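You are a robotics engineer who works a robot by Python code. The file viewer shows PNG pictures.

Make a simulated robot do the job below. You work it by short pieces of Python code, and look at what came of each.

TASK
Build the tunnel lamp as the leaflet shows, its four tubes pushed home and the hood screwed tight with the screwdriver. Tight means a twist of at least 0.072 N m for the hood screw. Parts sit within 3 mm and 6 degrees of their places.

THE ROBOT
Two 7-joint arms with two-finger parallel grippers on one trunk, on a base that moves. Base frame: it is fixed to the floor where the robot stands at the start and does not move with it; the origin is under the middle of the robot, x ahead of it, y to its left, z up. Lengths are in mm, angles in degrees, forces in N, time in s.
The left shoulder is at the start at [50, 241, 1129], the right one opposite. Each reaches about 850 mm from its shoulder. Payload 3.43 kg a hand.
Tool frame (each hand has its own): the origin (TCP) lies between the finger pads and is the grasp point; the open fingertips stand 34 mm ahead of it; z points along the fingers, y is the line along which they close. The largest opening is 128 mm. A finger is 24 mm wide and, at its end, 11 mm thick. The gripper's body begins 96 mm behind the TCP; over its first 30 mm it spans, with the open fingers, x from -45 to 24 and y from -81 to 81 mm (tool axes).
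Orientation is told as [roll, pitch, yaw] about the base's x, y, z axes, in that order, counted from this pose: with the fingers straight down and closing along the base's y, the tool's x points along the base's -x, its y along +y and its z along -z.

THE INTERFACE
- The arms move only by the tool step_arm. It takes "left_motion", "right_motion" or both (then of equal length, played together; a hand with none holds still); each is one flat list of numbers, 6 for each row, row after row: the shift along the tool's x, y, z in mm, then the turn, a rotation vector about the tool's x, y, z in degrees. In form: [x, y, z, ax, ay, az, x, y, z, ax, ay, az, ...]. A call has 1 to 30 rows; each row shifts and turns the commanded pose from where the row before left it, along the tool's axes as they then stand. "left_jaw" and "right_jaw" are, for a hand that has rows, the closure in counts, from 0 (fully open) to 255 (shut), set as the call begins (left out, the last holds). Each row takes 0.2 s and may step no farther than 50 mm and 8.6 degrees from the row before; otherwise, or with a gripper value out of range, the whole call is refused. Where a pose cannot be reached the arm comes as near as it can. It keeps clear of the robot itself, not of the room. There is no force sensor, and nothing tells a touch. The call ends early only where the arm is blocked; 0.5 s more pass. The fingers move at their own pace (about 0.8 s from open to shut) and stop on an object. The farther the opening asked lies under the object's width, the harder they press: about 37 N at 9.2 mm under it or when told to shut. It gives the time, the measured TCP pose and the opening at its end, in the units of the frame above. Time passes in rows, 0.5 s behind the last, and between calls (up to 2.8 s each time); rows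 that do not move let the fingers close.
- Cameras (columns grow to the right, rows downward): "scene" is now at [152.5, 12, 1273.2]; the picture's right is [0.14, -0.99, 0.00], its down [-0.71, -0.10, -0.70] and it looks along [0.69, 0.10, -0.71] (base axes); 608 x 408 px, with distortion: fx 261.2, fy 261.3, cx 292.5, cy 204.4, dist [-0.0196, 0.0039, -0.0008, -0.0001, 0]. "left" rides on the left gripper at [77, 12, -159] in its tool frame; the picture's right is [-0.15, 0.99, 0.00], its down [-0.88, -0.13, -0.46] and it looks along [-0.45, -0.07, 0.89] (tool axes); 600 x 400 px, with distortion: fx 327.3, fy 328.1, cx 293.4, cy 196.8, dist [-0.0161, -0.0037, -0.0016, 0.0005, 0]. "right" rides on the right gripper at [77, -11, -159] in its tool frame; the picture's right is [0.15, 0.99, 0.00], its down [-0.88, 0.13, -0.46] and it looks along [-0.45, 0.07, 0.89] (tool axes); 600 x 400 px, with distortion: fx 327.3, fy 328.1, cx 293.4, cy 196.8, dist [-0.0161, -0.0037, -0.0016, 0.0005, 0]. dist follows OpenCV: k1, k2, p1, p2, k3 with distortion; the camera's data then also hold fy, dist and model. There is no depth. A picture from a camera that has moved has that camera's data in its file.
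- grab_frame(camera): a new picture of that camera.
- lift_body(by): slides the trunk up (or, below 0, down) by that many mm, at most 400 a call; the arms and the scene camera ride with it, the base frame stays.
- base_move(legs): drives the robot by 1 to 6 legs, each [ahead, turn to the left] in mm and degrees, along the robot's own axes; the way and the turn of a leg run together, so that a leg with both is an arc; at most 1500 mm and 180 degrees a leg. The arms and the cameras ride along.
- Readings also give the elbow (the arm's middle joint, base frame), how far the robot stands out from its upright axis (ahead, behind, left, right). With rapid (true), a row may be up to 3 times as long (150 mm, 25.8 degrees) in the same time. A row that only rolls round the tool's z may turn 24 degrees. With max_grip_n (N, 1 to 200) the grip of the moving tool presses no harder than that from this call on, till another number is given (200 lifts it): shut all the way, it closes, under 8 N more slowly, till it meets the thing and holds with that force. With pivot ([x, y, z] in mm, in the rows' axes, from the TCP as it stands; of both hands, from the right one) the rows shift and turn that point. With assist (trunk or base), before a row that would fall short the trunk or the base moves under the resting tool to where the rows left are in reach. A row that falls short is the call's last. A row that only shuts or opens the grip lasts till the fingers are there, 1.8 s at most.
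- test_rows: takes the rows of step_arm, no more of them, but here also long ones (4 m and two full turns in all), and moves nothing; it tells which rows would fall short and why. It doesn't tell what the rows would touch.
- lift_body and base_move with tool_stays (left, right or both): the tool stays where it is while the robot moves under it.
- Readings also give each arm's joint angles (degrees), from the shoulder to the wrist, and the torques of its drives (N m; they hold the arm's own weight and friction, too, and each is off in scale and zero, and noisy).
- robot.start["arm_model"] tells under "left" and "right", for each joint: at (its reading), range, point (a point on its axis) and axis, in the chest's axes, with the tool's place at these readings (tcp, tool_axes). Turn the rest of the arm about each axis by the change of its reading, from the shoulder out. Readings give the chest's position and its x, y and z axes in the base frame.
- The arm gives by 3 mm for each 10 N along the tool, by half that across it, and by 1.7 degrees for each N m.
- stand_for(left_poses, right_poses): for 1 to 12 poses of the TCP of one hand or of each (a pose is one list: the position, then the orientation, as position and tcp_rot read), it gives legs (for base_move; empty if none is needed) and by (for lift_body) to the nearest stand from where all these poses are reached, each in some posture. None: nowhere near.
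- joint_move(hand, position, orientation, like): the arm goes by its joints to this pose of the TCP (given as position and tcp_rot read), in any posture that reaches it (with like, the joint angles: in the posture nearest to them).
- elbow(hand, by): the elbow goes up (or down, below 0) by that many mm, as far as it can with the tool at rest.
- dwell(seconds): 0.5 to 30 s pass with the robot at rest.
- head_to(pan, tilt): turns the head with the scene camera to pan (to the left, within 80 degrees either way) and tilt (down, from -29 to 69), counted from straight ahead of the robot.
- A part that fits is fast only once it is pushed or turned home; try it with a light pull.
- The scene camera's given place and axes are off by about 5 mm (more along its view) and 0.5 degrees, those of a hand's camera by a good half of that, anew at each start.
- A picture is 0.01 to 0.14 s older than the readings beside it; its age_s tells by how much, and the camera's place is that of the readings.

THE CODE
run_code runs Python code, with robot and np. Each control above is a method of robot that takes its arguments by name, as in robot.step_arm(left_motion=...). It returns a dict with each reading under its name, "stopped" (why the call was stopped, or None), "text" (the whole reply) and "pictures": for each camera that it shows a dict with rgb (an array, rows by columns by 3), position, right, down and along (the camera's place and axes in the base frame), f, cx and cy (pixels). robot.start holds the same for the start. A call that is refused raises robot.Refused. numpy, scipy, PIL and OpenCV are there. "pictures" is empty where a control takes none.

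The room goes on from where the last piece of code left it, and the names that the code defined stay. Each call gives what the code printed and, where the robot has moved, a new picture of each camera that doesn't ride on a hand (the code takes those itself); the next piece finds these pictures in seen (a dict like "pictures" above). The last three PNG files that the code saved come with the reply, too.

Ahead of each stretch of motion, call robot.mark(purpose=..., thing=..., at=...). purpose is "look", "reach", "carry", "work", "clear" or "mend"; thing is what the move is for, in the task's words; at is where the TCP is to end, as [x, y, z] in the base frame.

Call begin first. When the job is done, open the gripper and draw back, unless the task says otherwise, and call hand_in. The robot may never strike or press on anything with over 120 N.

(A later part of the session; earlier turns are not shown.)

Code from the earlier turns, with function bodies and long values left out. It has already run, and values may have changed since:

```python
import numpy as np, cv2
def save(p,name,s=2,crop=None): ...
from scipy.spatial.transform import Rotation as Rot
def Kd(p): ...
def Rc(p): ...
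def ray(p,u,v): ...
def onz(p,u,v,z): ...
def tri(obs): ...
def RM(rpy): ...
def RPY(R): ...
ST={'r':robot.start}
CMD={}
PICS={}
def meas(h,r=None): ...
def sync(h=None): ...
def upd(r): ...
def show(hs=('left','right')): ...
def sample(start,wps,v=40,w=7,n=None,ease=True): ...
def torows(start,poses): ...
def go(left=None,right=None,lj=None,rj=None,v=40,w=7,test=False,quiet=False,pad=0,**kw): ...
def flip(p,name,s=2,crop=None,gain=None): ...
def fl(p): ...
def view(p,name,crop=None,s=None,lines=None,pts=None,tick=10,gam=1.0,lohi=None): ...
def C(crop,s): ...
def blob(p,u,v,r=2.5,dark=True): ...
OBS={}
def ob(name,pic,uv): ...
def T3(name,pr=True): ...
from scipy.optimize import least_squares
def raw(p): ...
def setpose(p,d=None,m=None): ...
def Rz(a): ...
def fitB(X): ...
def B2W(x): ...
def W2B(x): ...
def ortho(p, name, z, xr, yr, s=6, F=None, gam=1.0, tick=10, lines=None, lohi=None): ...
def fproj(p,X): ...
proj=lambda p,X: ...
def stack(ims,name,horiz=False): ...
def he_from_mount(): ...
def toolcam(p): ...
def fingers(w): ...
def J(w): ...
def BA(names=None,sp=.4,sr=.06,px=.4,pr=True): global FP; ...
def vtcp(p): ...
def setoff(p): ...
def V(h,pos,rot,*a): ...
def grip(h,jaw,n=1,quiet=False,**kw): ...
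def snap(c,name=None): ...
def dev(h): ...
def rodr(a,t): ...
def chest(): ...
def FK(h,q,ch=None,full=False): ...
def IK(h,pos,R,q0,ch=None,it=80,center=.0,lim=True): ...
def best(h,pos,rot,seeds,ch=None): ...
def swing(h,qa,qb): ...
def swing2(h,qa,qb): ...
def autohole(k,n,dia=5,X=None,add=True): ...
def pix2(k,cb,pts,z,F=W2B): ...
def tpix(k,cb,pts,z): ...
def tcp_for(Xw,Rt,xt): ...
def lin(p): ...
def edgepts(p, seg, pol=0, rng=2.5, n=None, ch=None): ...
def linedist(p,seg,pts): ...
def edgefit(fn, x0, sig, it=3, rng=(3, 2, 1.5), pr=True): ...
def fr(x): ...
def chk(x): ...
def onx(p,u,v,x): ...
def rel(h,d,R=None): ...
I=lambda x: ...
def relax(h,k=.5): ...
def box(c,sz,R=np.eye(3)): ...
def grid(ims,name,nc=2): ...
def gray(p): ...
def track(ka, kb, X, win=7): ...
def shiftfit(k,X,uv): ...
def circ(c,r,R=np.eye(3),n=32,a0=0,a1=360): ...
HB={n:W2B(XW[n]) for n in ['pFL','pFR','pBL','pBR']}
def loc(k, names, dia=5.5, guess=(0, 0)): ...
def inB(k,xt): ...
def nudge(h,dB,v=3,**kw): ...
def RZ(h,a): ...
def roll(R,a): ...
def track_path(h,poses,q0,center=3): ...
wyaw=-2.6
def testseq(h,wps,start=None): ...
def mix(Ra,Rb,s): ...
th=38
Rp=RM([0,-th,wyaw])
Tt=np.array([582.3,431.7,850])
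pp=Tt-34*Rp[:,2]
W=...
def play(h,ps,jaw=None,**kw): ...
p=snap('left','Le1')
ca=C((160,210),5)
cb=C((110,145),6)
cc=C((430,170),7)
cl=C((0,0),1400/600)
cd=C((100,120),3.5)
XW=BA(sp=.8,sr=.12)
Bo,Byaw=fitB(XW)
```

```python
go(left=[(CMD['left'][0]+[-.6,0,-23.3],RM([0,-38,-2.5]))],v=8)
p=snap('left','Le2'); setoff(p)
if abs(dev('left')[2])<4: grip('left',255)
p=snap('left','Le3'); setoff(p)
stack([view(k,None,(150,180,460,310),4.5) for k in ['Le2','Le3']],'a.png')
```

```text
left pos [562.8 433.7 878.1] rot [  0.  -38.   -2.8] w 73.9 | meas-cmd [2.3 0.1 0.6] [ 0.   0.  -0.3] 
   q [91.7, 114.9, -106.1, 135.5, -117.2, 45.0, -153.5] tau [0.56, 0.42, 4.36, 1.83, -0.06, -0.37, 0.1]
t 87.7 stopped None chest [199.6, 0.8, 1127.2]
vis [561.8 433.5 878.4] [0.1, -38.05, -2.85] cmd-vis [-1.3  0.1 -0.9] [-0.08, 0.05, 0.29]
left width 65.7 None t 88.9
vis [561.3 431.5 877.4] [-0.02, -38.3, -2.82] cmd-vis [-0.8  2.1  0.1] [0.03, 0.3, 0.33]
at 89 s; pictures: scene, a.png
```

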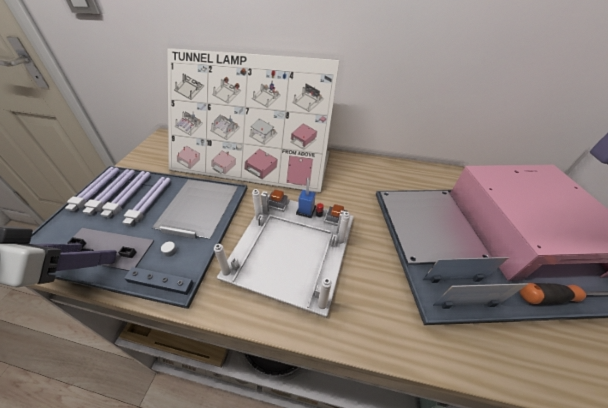

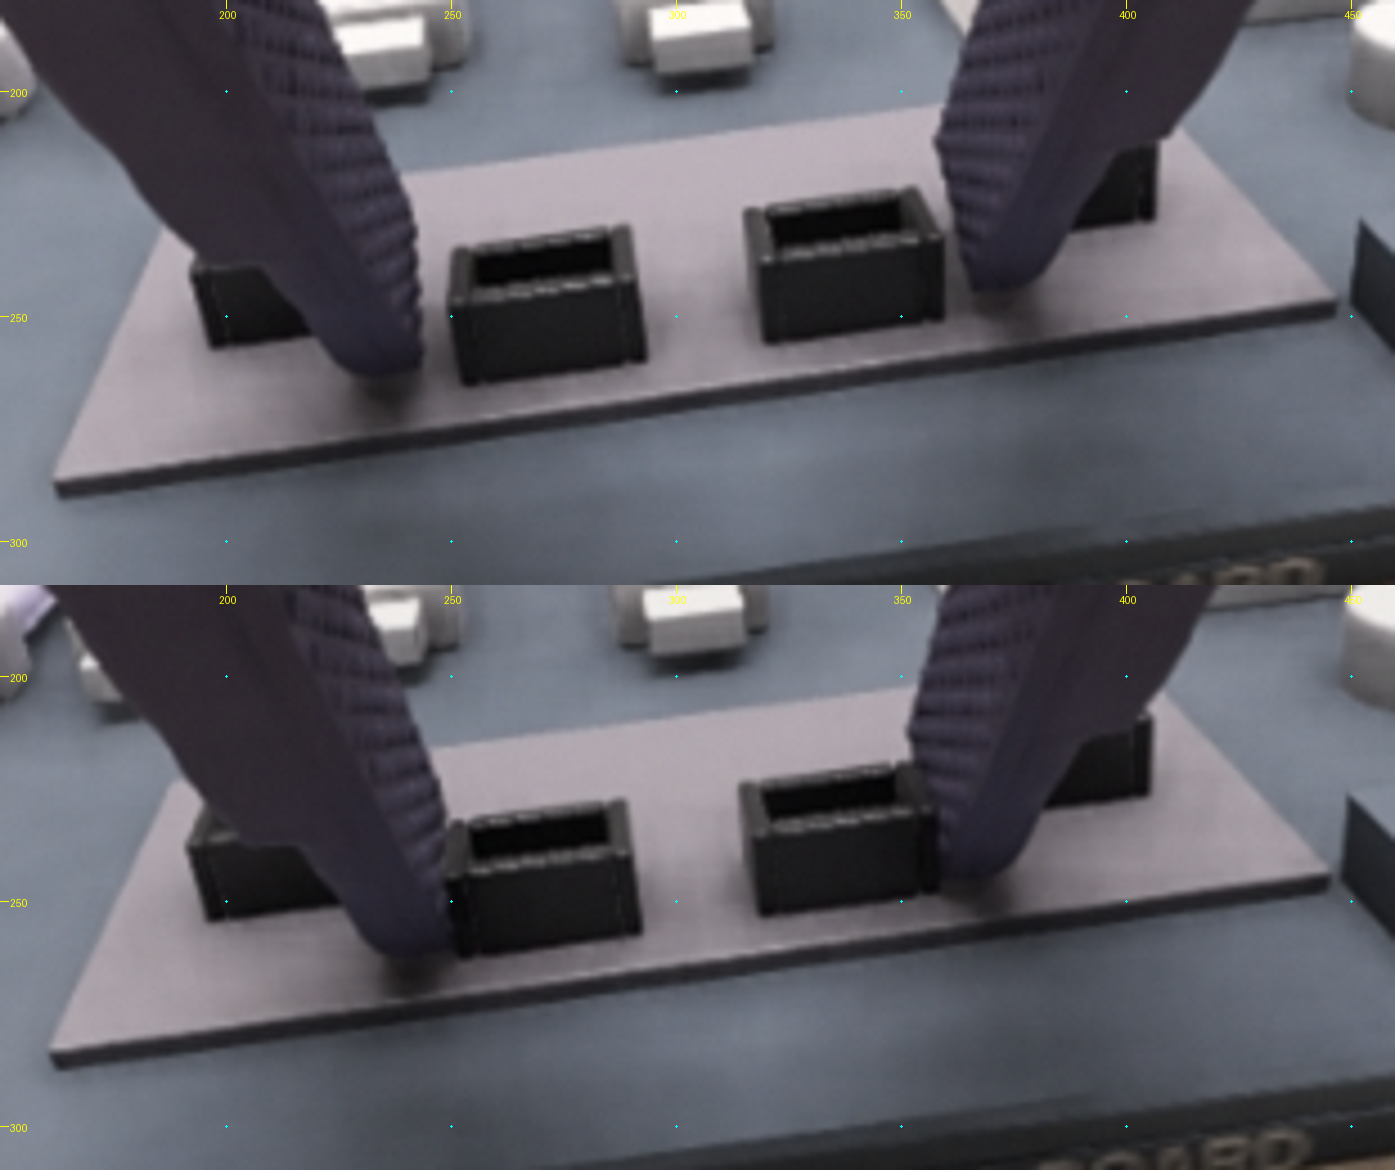

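```python
def pert(T,x): return (T[0]+x[:3],T[1]@Rot.from_rotvec(x[3:6],degrees=True).as_matrix())
def app(T,X): return np.array(X,float)@T[1].T+T[0]
def inv(T): return (-T[1].T@T[0],T[1].T)
def mul(A,B): return (A[0]+A[1]@B[0],A[1]@B[1])
WH,WW=73.,85.7
Rw=Rz(-2.65)@np.array([[0,0,-1.],[0,-1,0],[-1,0,0]]).T
Tw=(np.array([564.8,432.05,841.5])-Rw[:,2]*WH,Rw)
Twt=mul(inv(vtcp('Le3')),Tw)
def wall_lines(T): return [app(T,[[0,WW,0],[0,-WW,0],[0,-WW,WH],[0,WW,WH],[0,WW,0]])]+[app(T,[[-12,y+12.7,z-7.7],[-12,y-12.7,z-7.7],[-12,y-12.7,z+7.7],[-12,y+12.7,z+7.7],[-12,y+12.7,z-7.7]]) for y,z in ((20,59.5),(-20,59.5),(58,43),(-58,43))]
def wall_fit(k,T0,sig=(2,2,2,1,1,2)):
    q=toolcam(k)
    def fn(x):
        T=pert(T0,x); return [(q,app(T,s),0) for s in ([[2,80,WH],[2,5,WH]],[[2,-5,WH],[2,-80,WH]],[[0,WW,25],[0,WW,68]],[[0,-WW,5],[0,-WW,68]],[[0,36,0],[0,-34,0]])]
    return pert(T0,edgefit(fn,np.zeros(6),np.array(sig)[[0,1,2,3,5,4]],rng=(2,1.5,1.5)))
Twt=wall_fit('Le3',Twt)
view(toolcam('Le3'),'a.png',(150,180,460,310),4.5,wall_lines(Twt))
def wall_tcp(xB,T=None): return mul((B2W(xB),Rz(Byaw)),inv(T or Twt))
ph,Rq=wall_tcp([92.7,0,912]); Rq0=roll(Rq,180); print(ph,RPY(Rq0))
p0,Rp=CMD['left']; relax('left',0)
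WPS=[(p0+[0,0,25],Rp,15),(p0+[15,-10,100],Rp),([610,370,1040],roll(mix(Rp,Rq0,.3),-55)),([640,250,1060],roll(mix(Rp,Rq0,.6),-125)),V('left',ph+[-8,30,62],Rq),V('left',ph+[0,0,35],Rq,25),V('left',ph,Rq,10)]
ps=sample(CMD['left'],WPS,45,8)
for p_,R_ in ps:
    c=app(mul((p_,R_),Twt),[[0,WW,0],[0,-WW,0],[0,WW,WH],[0,-WW,WH]]); i=c[:,2].argmin(); print(c[i],W2B(c[i])[:2],round(c[:,0].max()),end=' | ')
go(left=WPS,test=True,v=45,w=8)
```

```text
fit [-0.8, 0.74, 0.37, 0.06, 0.01, 1.19] sd [0.18, 0.15, 0.22, 0.31, 0.16, 0.25]
 res [0.1, -0.5, 0.0, -0.0, -0.0]
a.png crop (150, 180) scale 4.5
[690.9  56.2 989.4] [  0.2 -51.7 -13.1]
[641.2 517.5 842.3] [-85.9 443.7] 641 | [641.2 517.5 859.5] [-85.9 443.7] 641 | [646.1 514.7 897.3] [-80.5 441.9] 646 | [656.2 507.5 939.9] [-69.2 436.9] 656 | [654.  504.7 948.1] [-70.7 433.8] 665 | [650.9 499.9 953. ] [-72.8 428.4] 679 | [647.2 493.  955.2] [-75.  420.9] 691 | [643.1 483.9 955.3] [-77.1 411.2] 703 | [639.  472.6 953.7] [-78.9 399.2] 712 | [634.9 459.  951. ] [-80.1 385.1] 721 | [631.2 442.9 947.5] [-80.4 368.6] 728 | [627.5 424.  943.9] [-80.2 349.3] 734 | [624.2 402.9 941. ] [-79.1 328. ] 738 | [621.6 379.7 938.9] [-77.  304.8] 740 | [619.9 354.6 937.4] [-73.5 279.9] 741 | [619.4 327.9 936.7] [-68.5 253.6] 741 | [620.3 299.7 936.8] [-61.8 226.2] 741 | [622.8 270.2 937.6] [-53.4 197.9] 739 | [627.1 239.8 939. ] [-43.  168.9] 738 | [633.  206.8 941.4] [-30.4 137.8] 736 | [641.2 169.9 944.9] [-14.9 103.4] 736 | [651.3 131.1 949.4] [ 2.9 67.5] 736 | [662.8  92.1 954.9] [22.2 31.6] 736 | [675.3  54.6 961. ] [42.  -2.5] 736 | [688.2  20.3 967.8] [ 61.7 -33.5] 736 | [735.2 159.3 973.5] [ 79.3 112.2] 735 | [741.2 136.9 956.8] [89.7 91.5] 741 | [742.6 131.6 941.5] [92.2 86.6] 743 | [742.6 131.6 929.8] [92.2 86.6] 743 | [742.6 131.6 920. ]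 [92.2 86.6] 743 | [742.6 131.6 914.1] [92.2 86.6] 743 | [742.6 131.6 912. ] [92.2 86.6] 743 | 32 every row is in reach
at 89 s; pictures: scene, a.png
```

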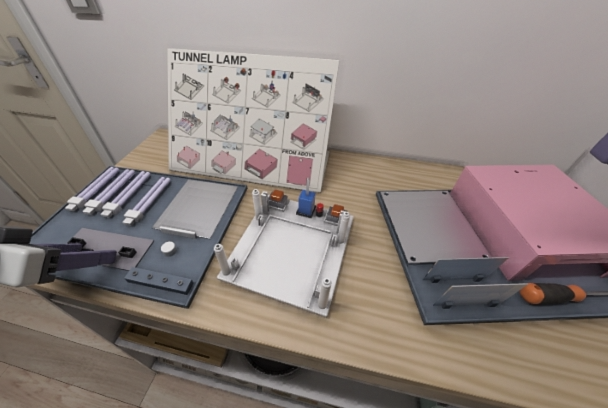

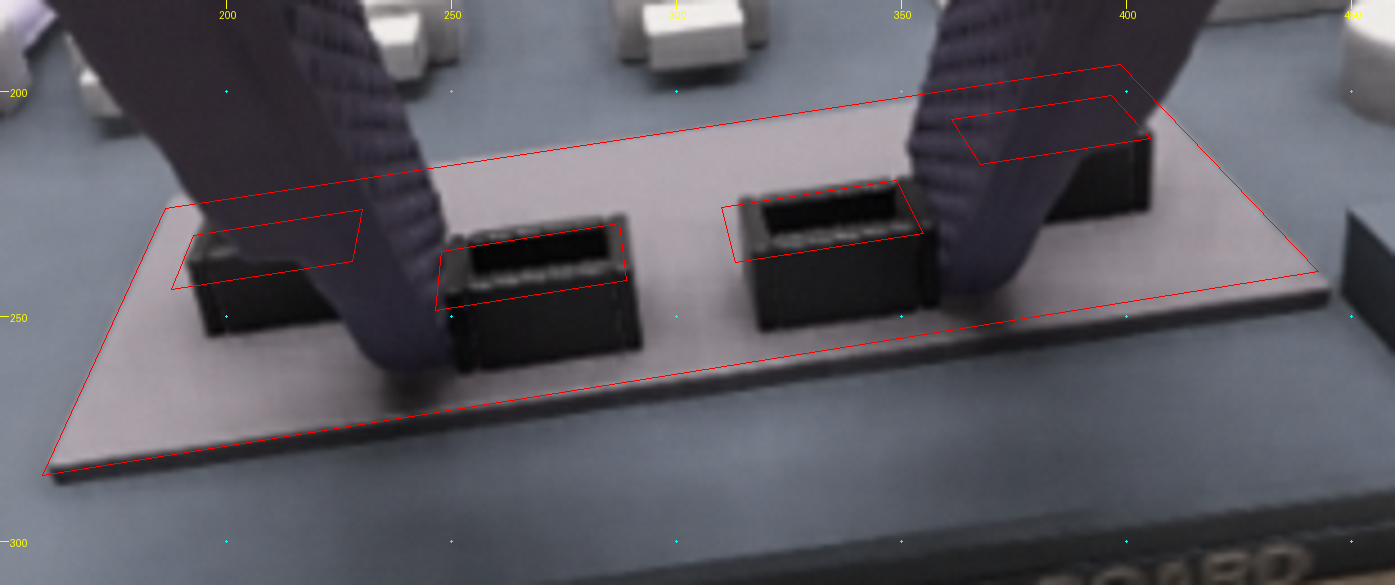

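```python
def ptfit(q,T0,X,uv,sig):
    def f(x): return np.r_[((proj(q,app(pert(T0,x),X))-uv)/.4).ravel(),x/np.array(sig)]
    s=least_squares(f,np.zeros(6)); print('ptfit',np.round(s.x,2).tolist(),np.round(s.fun[:-6]*.4,1).tolist()); return pert(T0,s.x)
cb=C((150,180),4.5)
Twt=ptfit(toolcam('Le3'),mul(inv(vtcp('Le3')),Tw),[[0,-WW,WH],[0,WW,WH],[0,-WW,0]],np.array([cb(50,467),cb(1329,291),cb(169,200)]),[2,2,2,1,1,1])
def wall_fit(k,T0,sig=(2,2,2,1,1.5,1),side=True):
    q=toolcam(k)
    def fn(x):
        T=pert(T0,x); return [(q,app(T,s),pl) for s,pl in (([[0,-80,WH],[0,-5,WH]],-1),([[0,5,WH],[0,80,WH]],-1),([[0,WW,25],[0,WW,68]],0),([[0,-WW,5],[0,-WW,68]],0),([[0,36,0],[0,-34,0]],0))]
    return pert(T0,edgefit(fn,np.zeros(6),sig,rng=(1.5,1.,1.)))
Twt=wall_fit('Le3',Twt)
view(toolcam('Le3'),'a.png',(150,180,460,310),4.5,wall_lines(Twt))
ph,Rq=wall_tcp([92.7,0,912]); Rq0=roll(Rq,180); print(ph,RPY(Rq0))
```

```text
ptfit [-0.01, -0.62, 0.48, -0.18, 0.13, -0.54] [-0.1, 0.0, -0.0, -0.0, 0.1, -0.0]
fit [-0.24, -0.2, -1.23, 0.52, 0.39, 0.55] sd [0.16, 0.13, 0.21, 0.31, 0.13, 0.24]
 res [0.0, -0.0, 0.0, -0.0, 0.0]
a.png crop (150, 180) scale 4.5
[690.4  54.3 987.9] [ -0.3 -52.2 -11.6]
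at 89 s; pictures: a.png
```

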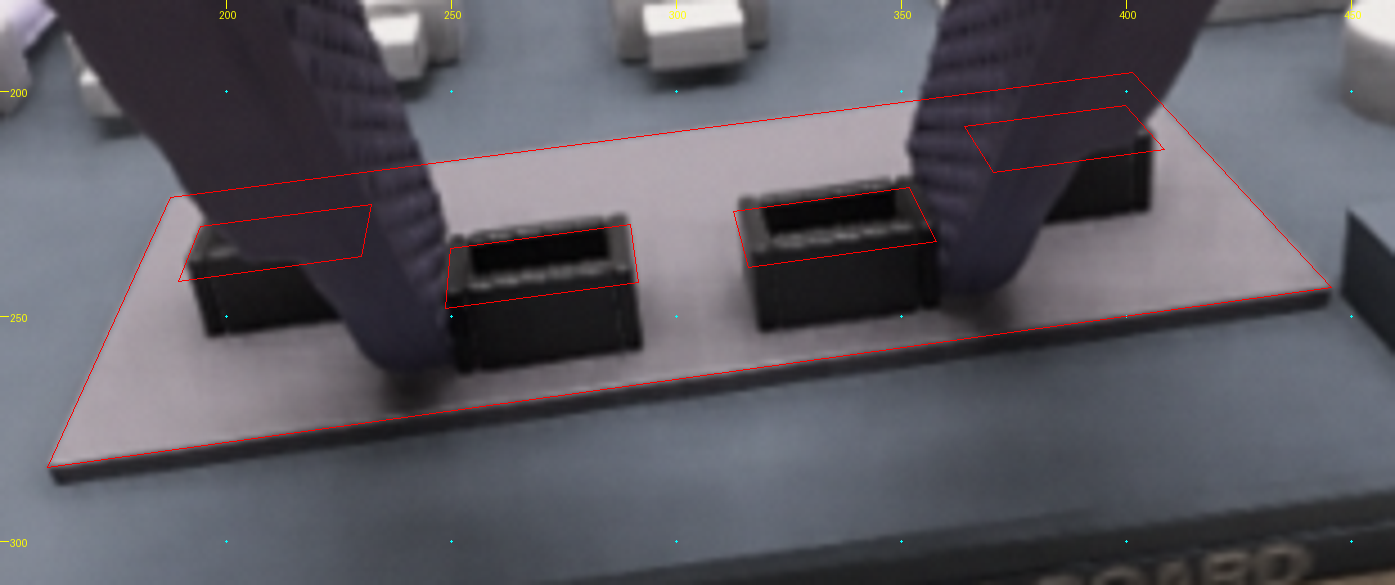

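```python
robot.mark(purpose='carry',thing='socket wall',at=list(ph-[0,0,69]))
WPS=[(p0+[0,0,25],Rp,15),(p0+[15,-10,100],Rp),([610,370,1045],roll(mix(Rp,Rq0,.3),-55)),([640,250,1068],roll(mix(Rp,Rq0,.6),-125)),V('left',ph+[-8,30,66],Rq),V('left',ph+[0,0,35],Rq,25),V('left',ph,Rq,12)]
print(len(sample(CMD['left'],WPS,45,8.3)))
go(left=WPS,v=45,w=8.3)
p=snap('left','Le4'); setoff(p)
T=mul(vtcp(p),Twt)
view(p,'a.png',None,None,wall_lines(T)+[(B2W([[91.2,s*79,900.3],[91.2,s*86.9,900.3],[96.2,s*86.9,900.3],[96.2,s*79,900.3]]),(0,255,0)) for s in (1,-1)],pts=B2W([HB['pBL'],HB['pBR']]))
```

```text
31
left pos [688.6  54.4 987.8] rot [  0.2  52.4 167.9] w 65.7 | meas-cmd [-1.5 -0.9 -0.1] [ 0.  -0.2 -0.5] 
   q [89.1, 33.2, -87.9, 129.4, -141.6, 86.1, 85.0] tau [10.19, 0.24, 6.54, 0.34, -0.77, -0.08, 0.08]
t 96.0 stopped None chest [199.0, 0.2, 1128.0]
vis [689.1  54.1 987.5] [0.21, 52.27, 167.81] cmd-vis [1.  1.2 0.4] [-0.02, 0.06, 0.57]
a.png crop (0, 0) scale 2.333
at 96 s; pictures: scene, a.png
```

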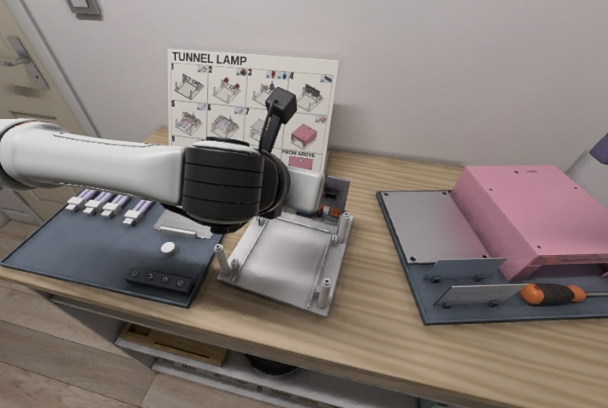

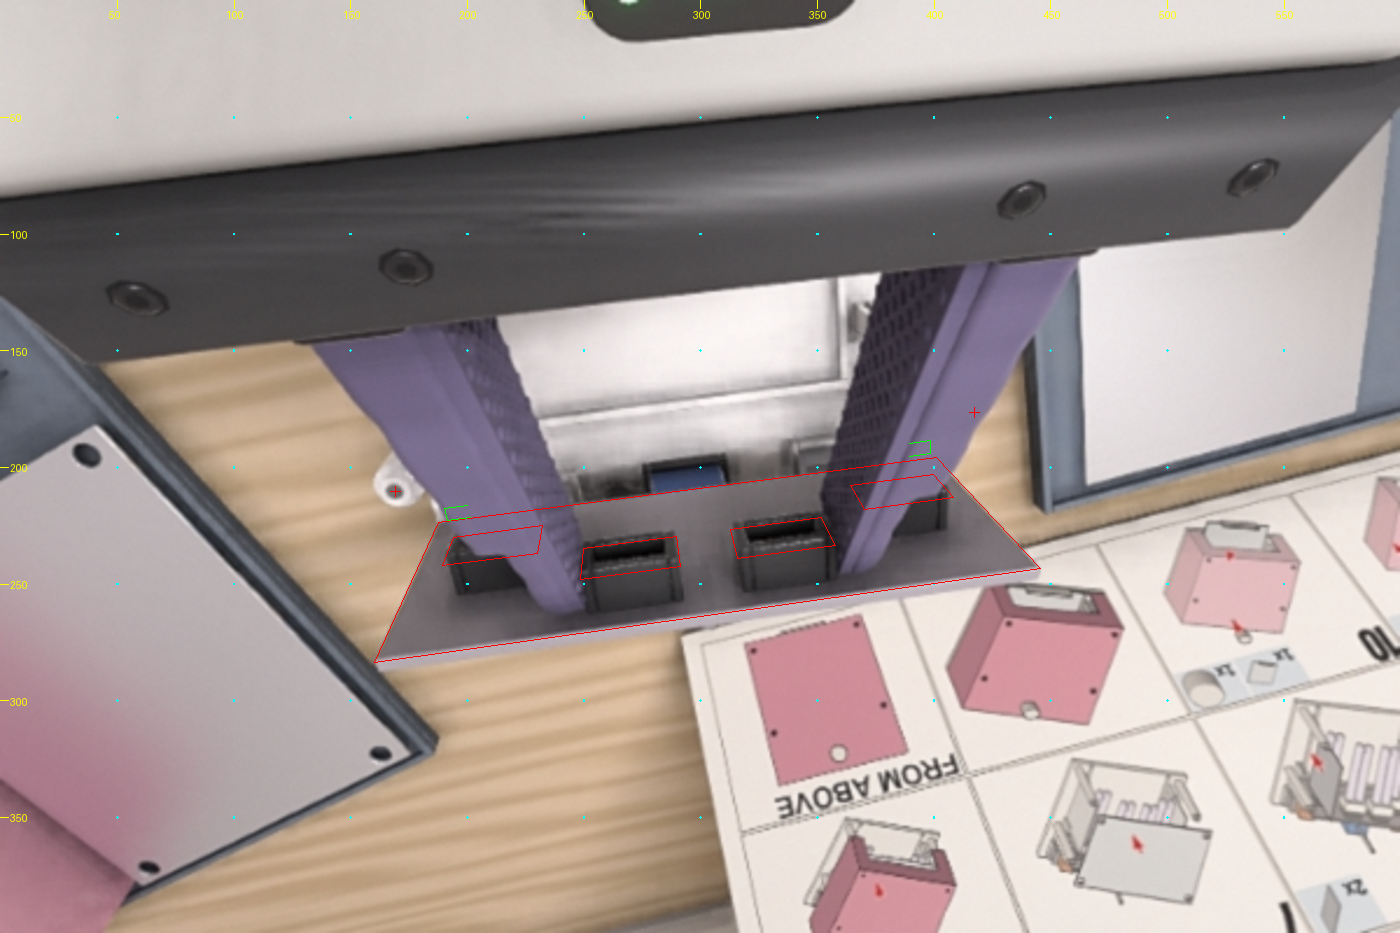

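```python
def pnp(k,pts,edges=None,sp=1.2,sr=.2,nn=0,pr=True):
    # pts: list of (X, uv, sigma_px); edges: fn(nuis)-> list of (seg,pol)
    p=PICS[k]; setpose(p); E=[edgepts(p,s,pl,2.5) for s,pl in edges(np.zeros(nn))] if edges else []
    def f(x):
        setpose(p,x[:6]); r=[(proj(p,X)[0]-uv)/sg for X,uv,sg in pts]
        if edges: r+=[linedist(p,s,P_)/.3*min(1,np.sqrt(5/len(P_))) for (s,pl),P_ in zip(edges(x[6:]),E)]
        return np.concatenate(r+[x[:6]/np.array([sp]*3+[sr]*3),x[6:]/3])
    s=least_squares(f,np.zeros(6+nn),loss='soft_l1'); f(s.x)
    if pr: print('pnp',np.round(s.x,2).tolist(),'res',[np.round(proj(p,X)[0]-uv,1).tolist() for X,uv,sg in pts])
    return p
def hole(k,X,dia,sg=.3):
    p=PICS[k]; uv=proj(p,X)[0]; r=dia/2*p['f']/np.linalg.norm(X-p['position'])
    b=blob(p,*uv,r=r*1.7+.5); b=blob(p,*b,r=r*1.35+.5); return (X,np.array(b),sg)
setpose(PICS['Le4'])
pts=[hole('Le4',B2W(HB['pBR']),5.5)]+[hole('Le4',XW[n],9,1.) for n in ['mFL','mBL','mBR']]
pnp('Le4',pts,lambda n:[(B2W([[87.5+n[0],-55,846.5],[87.5+n[0],65,846.5]]),0)],nn=1)
Twt2=wall_fit('Le4',Twt,sig=(.7,.7,.7,.5,1,.5))
def wallB(k,Tt):
    T=mul(vtcp(k),Tt); c=W2B(app(T,[[1,WW,0],[1,-WW,0],[1,WW,WH],[1,-WW,WH]])); print(c); return c
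wallB('Le4',Twt); wallB('Le4',Twt2)
T=mul(vtcp('Le4'),Twt)
view('Le4','a.png',(150,140,430,260),5,wall_lines(T)+[(B2W([[91.2,s*79,900.3],[91.2,s*86.9,900.3],[96.2,s*86.9,900.3],[96.2,s*79,900.3]]),(0,255,0)) for s in (1,-1)]+[(B2W([[109.7,18.4,843],[109.7,-18.4,843]]),(0,255,0)),(B2W([[87.5,70,846.5],[87.5,-70,846.5]]),(0,255,0))],pts=B2W([HB['pBL'],HB['pBR']]))
view(snap('scene','S8'),'b.png',(300,165,370,250))
```

```text
pnp [-0.34, 0.4, 0.0, -0.02, -0.07, 0.1, -1.27] res [[-0.0, -0.1], [0.2, 0.1], [0.6, -0.1], [-0.2, 0.9]]
fit [0.17, 0.28, -0.75, 0.24, 0.99, 0.41] sd [0.16, 0.15, 0.23, 0.32, 0.14, 0.25]
 res [0.0, -0.1, -0.0, -0.1, 0.1]
[[ 93.1  85.4 911.8]
 [ 91.7 -86.  911.7]
 [ 92.9  85.4 984.8]
 [ 91.5 -86.  984.7]]
[[ 92.   85.1 912.8]
 [ 91.8 -86.3 912. ]
 [ 93.1  84.8 985.8]
 [ 92.9 -86.6 985. ]]
a.png crop (150, 140) scale 5
b.png crop (300, 165) scale 11.765
at 96 s; pictures: a.png, b.png
```

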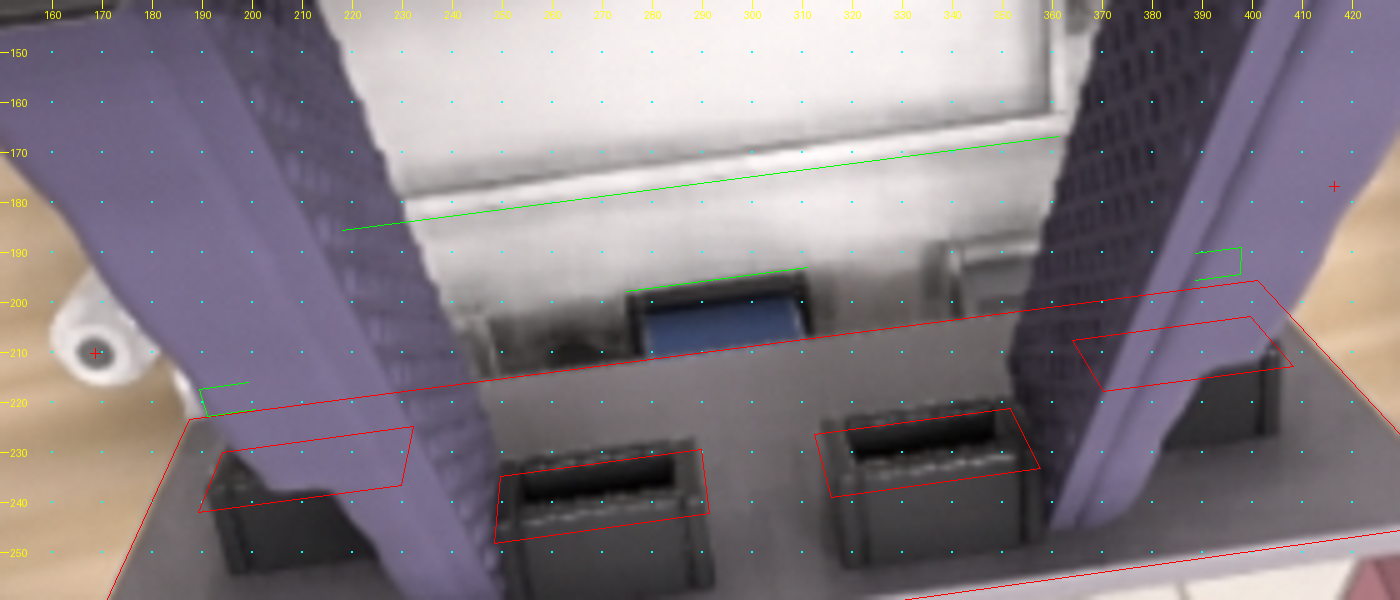

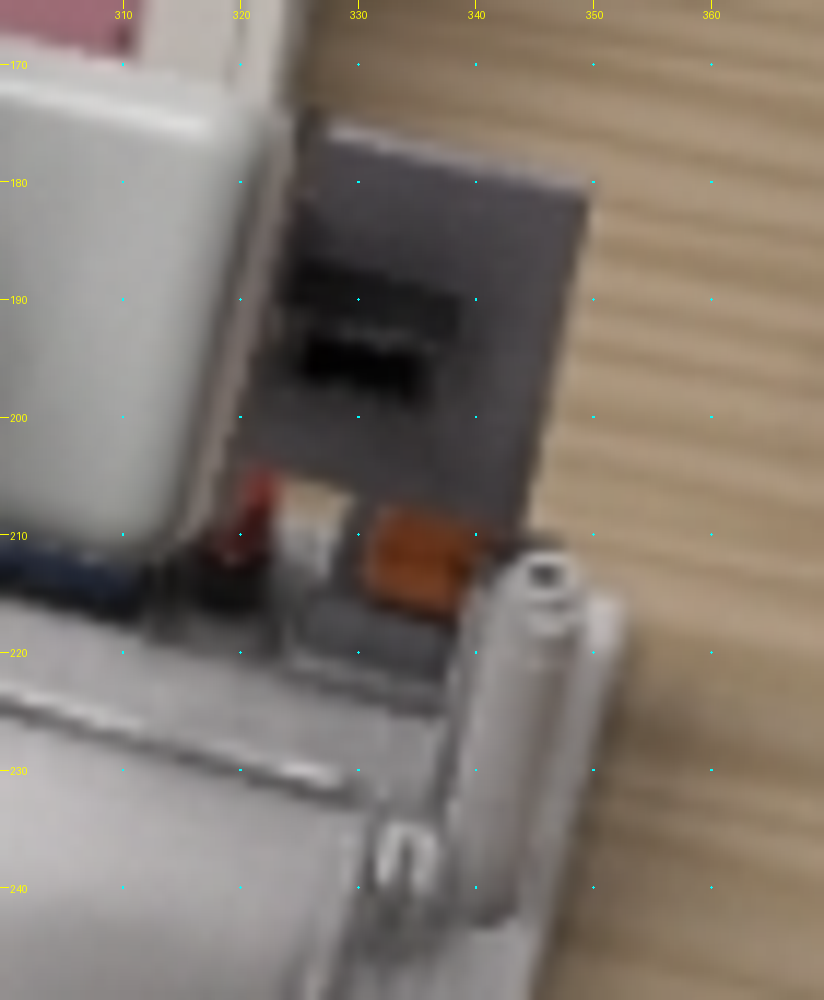

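```python
d=Rz(Byaw)@[1.1,.4,0]; Rn=Rz(.15)@CMD['left'][1]
go(left=[rel('left',d+[0,0,-6],Rn),rel('left',d+[0,0,-17],Rn)],v=3)
def wloc(k):
    pts=[hole(k,B2W(HB['pBR']),5.5)]+[hole(k,XW[n],9,1.) for n in ['mFL','mBL','mBR'] if 10<proj(PICS[k],XW[n])[0][0]<590 and 160<proj(PICS[k],XW[n])[0][1]<390]
    pnp(k,pts,lambda n:[(B2W([[86.2+n[0],-50,846.5],[86.2+n[0],60,846.5]]),0)],nn=1)
p=snap('left','Le5'); wloc('Le5'); wallB('Le5',Twt); Twt3=wall_fit('Le5',Twt2,sig=(.7,.7,.7,.5,1,.5)); wallB('Le5',Twt3)
T=mul(vtcp('Le5'),Twt)
view('Le5','a.png',(140,140,460,300),None,wall_lines(T))
```

```text
left pos [690.4  53.7 968.9] rot [  0.2  52.1 168.4] w 65.7 | meas-cmd [-0.9 -1.8 -2. ] [ 0.1  0.1 -0.1] 
   q [87.3, 32.9, -90.5, 129.1, -145.1, 85.4, 86.7] tau [10.17, 0.36, 6.84, 0.37, -0.74, 0.03, 0.03]
t 97.8 stopped None chest [198.9, 0.6, 1129.2]
pnp [-0.85, 0.21, -0.04, -0.05, -0.09, 0.03, -2.95] res [[-0.0, -0.1], [0.4, 0.2], [0.7, 0.0], [-0.3, 1.2]]
[[ 93.1  85.8 894.6]
 [ 93.3 -85.6 894.5]
 [ 93.   85.8 967.6]
 [ 93.2 -85.6 967.5]]
fit [0.34, -0.19, -0.68, 0.23, 0.38, 0.0] sd [0.17, 0.17, 0.26, 0.31, 0.15, 0.25]
 res [-0.6, 1.1, 0.1, -0.0, 0.1]
[[ 91.6  85.7 896.6]
 [ 93.1 -85.7 895. ]
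 [ 93.3  85.1 969.5]
 [ 94.7 -86.3 968. ]]
a.png crop (140, 140) scale 4.375
at 98 s; pictures: scene, a.png
```

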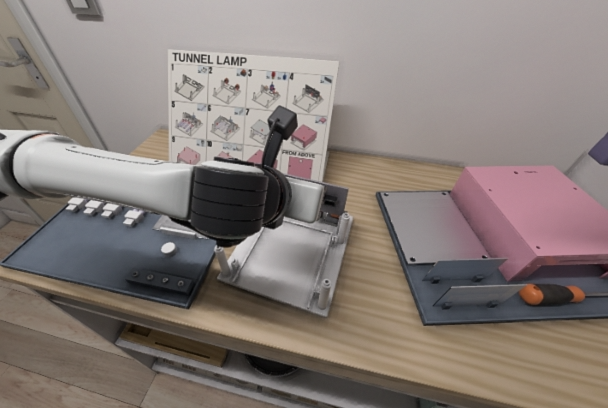

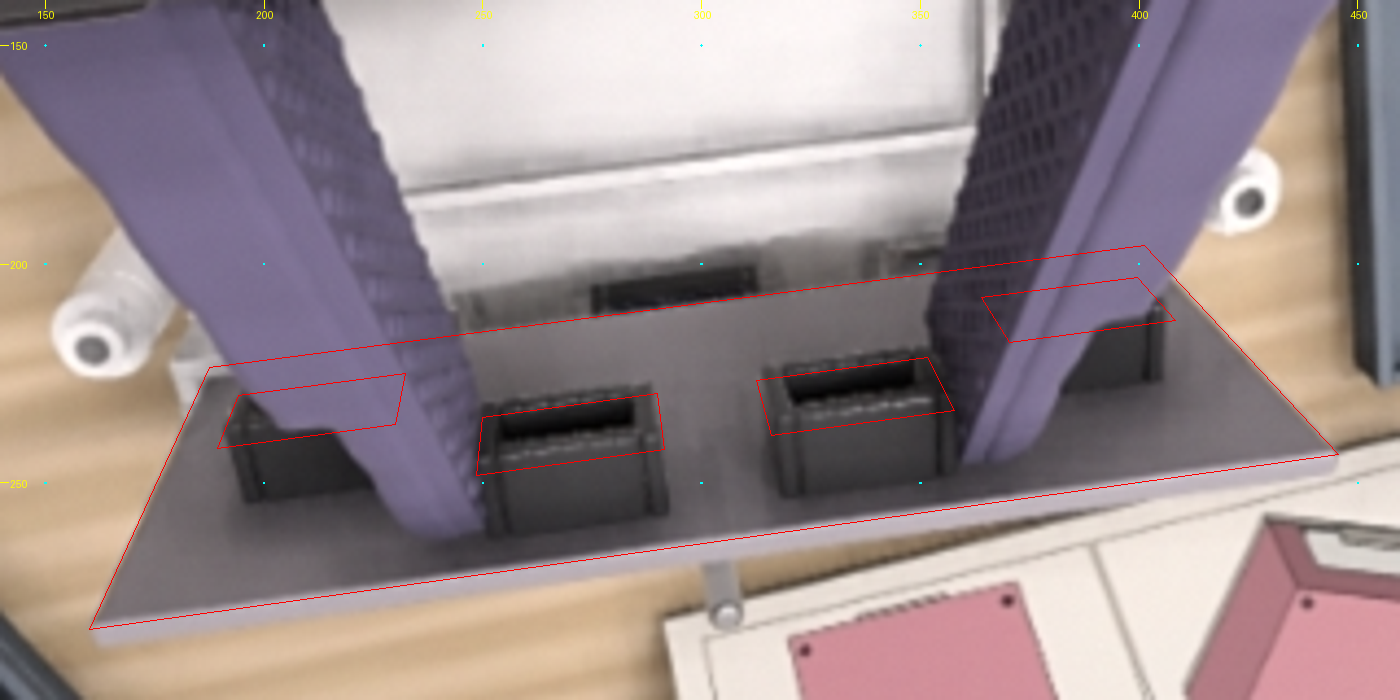

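```python
nudge('left',[.2,0,-25],v=8); print(dev('left'),ST['r']['left_joint torques'])
if dev('left')[2]<3: nudge('left',[0,0,-30],v=7); print(dev('left'),ST['r']['left_joint torques'])
p=snap('left','Le6')
pnp('Le6',[hole('Le6',B2W(HB[n]),5.5) for n in ['pBL','pBR']]); wallB('Le6',Twt)
T=mul(vtcp('Le6'),Twt)
view('Le6','a.png',(60,120,540,340),None,wall_lines(T))
```

```text
[-0.4 -0.9  0.1] [10.38, 0.69, 6.46, 0.64, -0.74, 0.13, 0.02]
[-1.7 -1.7  2.6] [7.72, -0.94, 4.49, 1.91, -0.01, -0.52, 0.07]
pnp [-0.29, 1.06, -0.7, 0.09, 0.05, 0.03] res [[0.0, -0.0], [0.0, -0.0]]
[[ 93.   86.2 844.1]
 [ 93.3 -85.2 843.7]
 [ 92.6  86.1 917.1]
 [ 92.8 -85.3 916.7]]
a.png crop (60, 120) scale 2.917
at 101 s; pictures: scene, a.png
```

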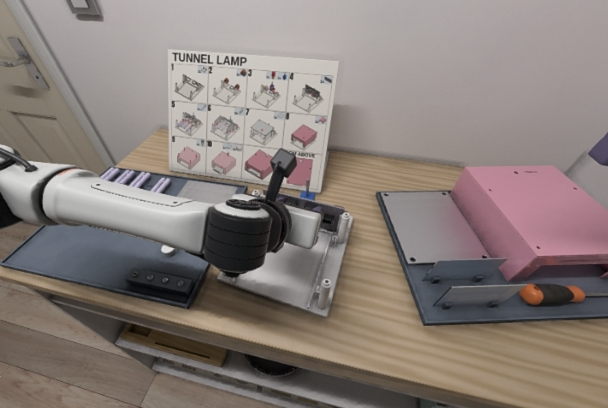

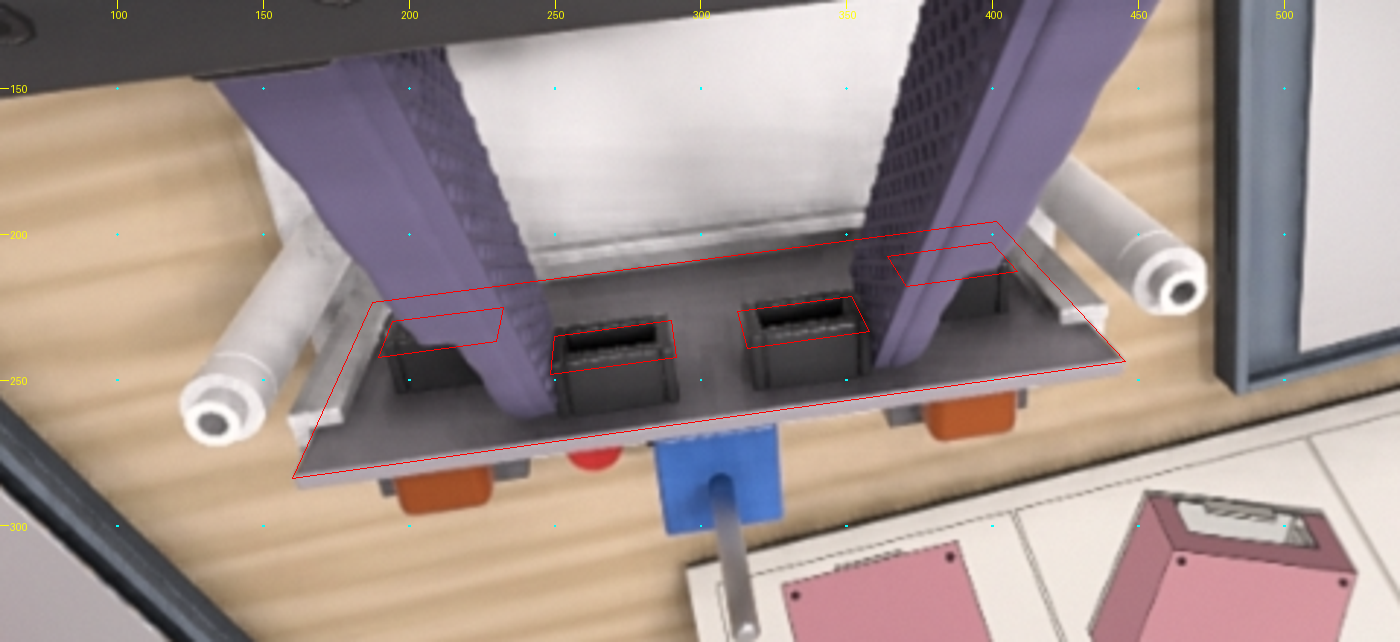

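```python
robot.mark(purpose='work',thing='socket wall',at=list(CMD['left'][0]))
nudge('left',[0,0,-6],v=3); print(dev('left'),ST['r']['left_joint torques'])
p=snap('left','Le7')
pnp('Le7',[hole('Le7',B2W(HB[n]),5.5) for n in ['pBL','pBR']],sp=2); wallB('Le7',Twt)
stack([view(k,None,(110,180,490,310),3.6) for k in ['Le6','Le7']],'a.png')
```

```text
[-1.8 -1.7  8.2] [4.03, 0.25, 0.25, 1.42, 1.29, -0.43, 0.17]
pnp [-1.46, 0.52, -1.26, -0.04, 0.06, 0.11] res [[-0.0, -0.1], [0.0, 0.0]]
[[ 93.8  86.2 844.1]
 [ 94.  -85.2 843.7]
 [ 92.5  86.  917.1]
 [ 92.8 -85.4 916.6]]
at 101 s; pictures: scene, a.png
```

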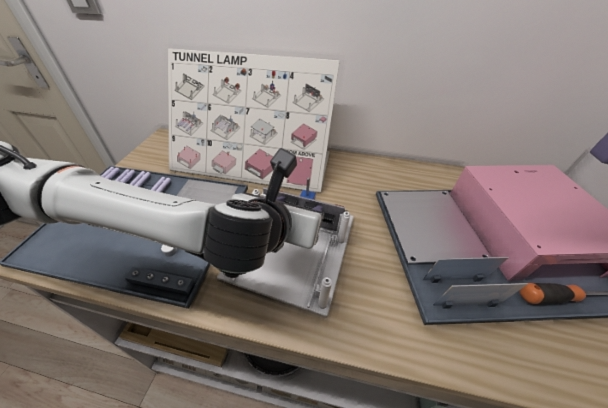

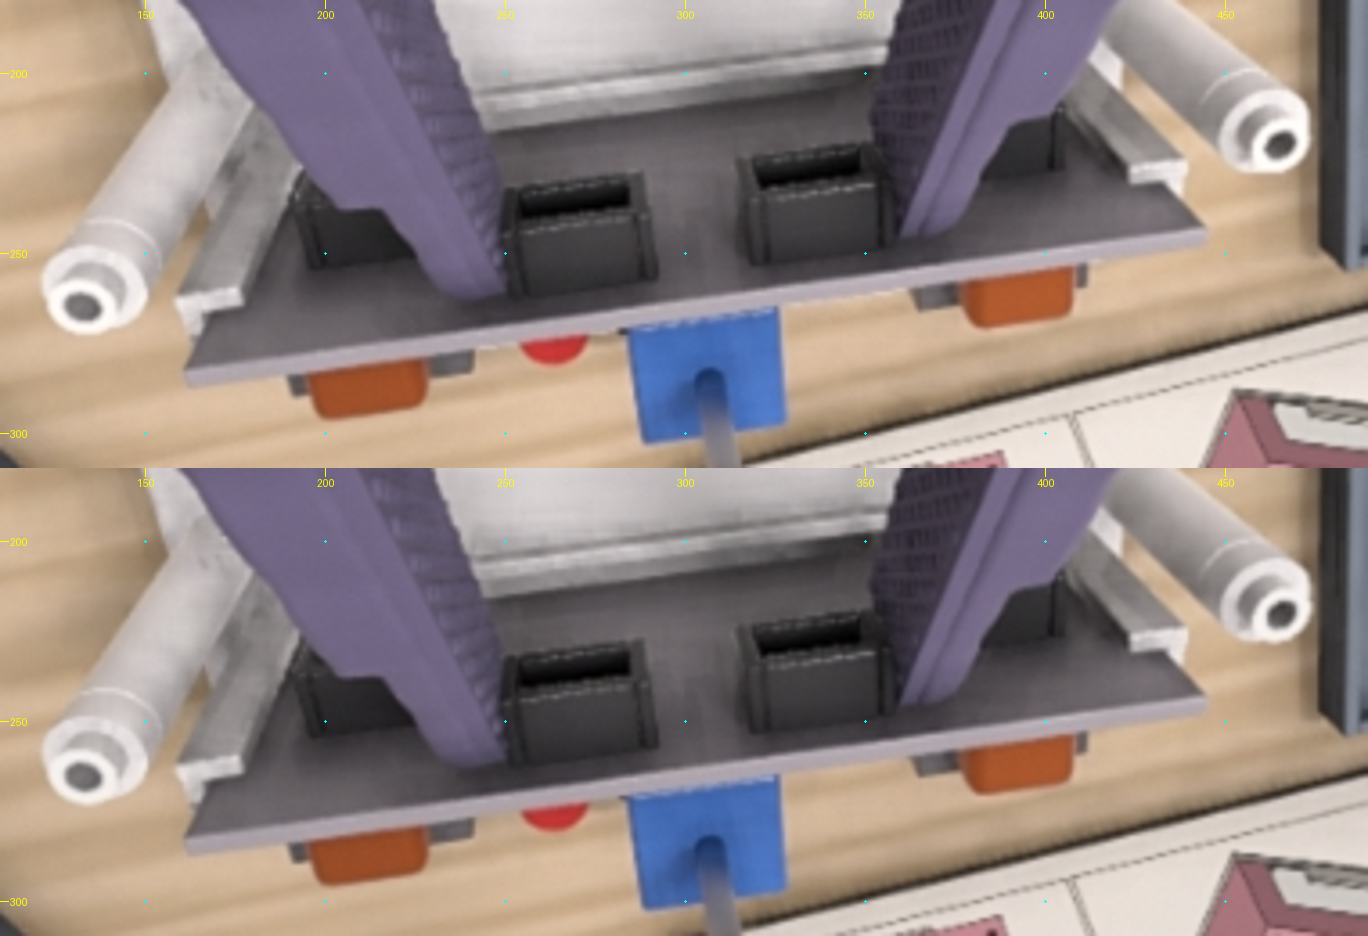

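```python
# sockets in the wall's frame: from top views while it lay on the tray, and from the low view
Twi=inv(Tw)
def WF(x): return app(Tw,np.c_[841.5-x[:,2],x[:,1],x[:,0]])   # (u,v,z) -> world
XWo=XW
Tw=(np.mean([XW['wFL'],XW['wFR']],0)*[1,1,0]+[0,0,841.5]-Rw[:,2]*WH,Rw)
ims=[ortho(k,None,854,(28,75),(-78,78),8,WF,.8,tick=5) for k in ['Le1','La6','Lb1']]
stack(ims,'a.png')
ims=[ortho(k,None,852.4,(655,730),(385,600),6.5,None,1.6,tick=10) for k in ['Lb1','Lc1','Le1']]
stack(ims,'b.png')
ims=[ortho(k,None,857.5,(655,730),(385,600),6.5,None,1.6,tick=10) for k in ['Ld1','La6','L1']]
stack(ims,'c.png')
```

```text
at 101 s; pictures: a.png, b.png, c.png
```

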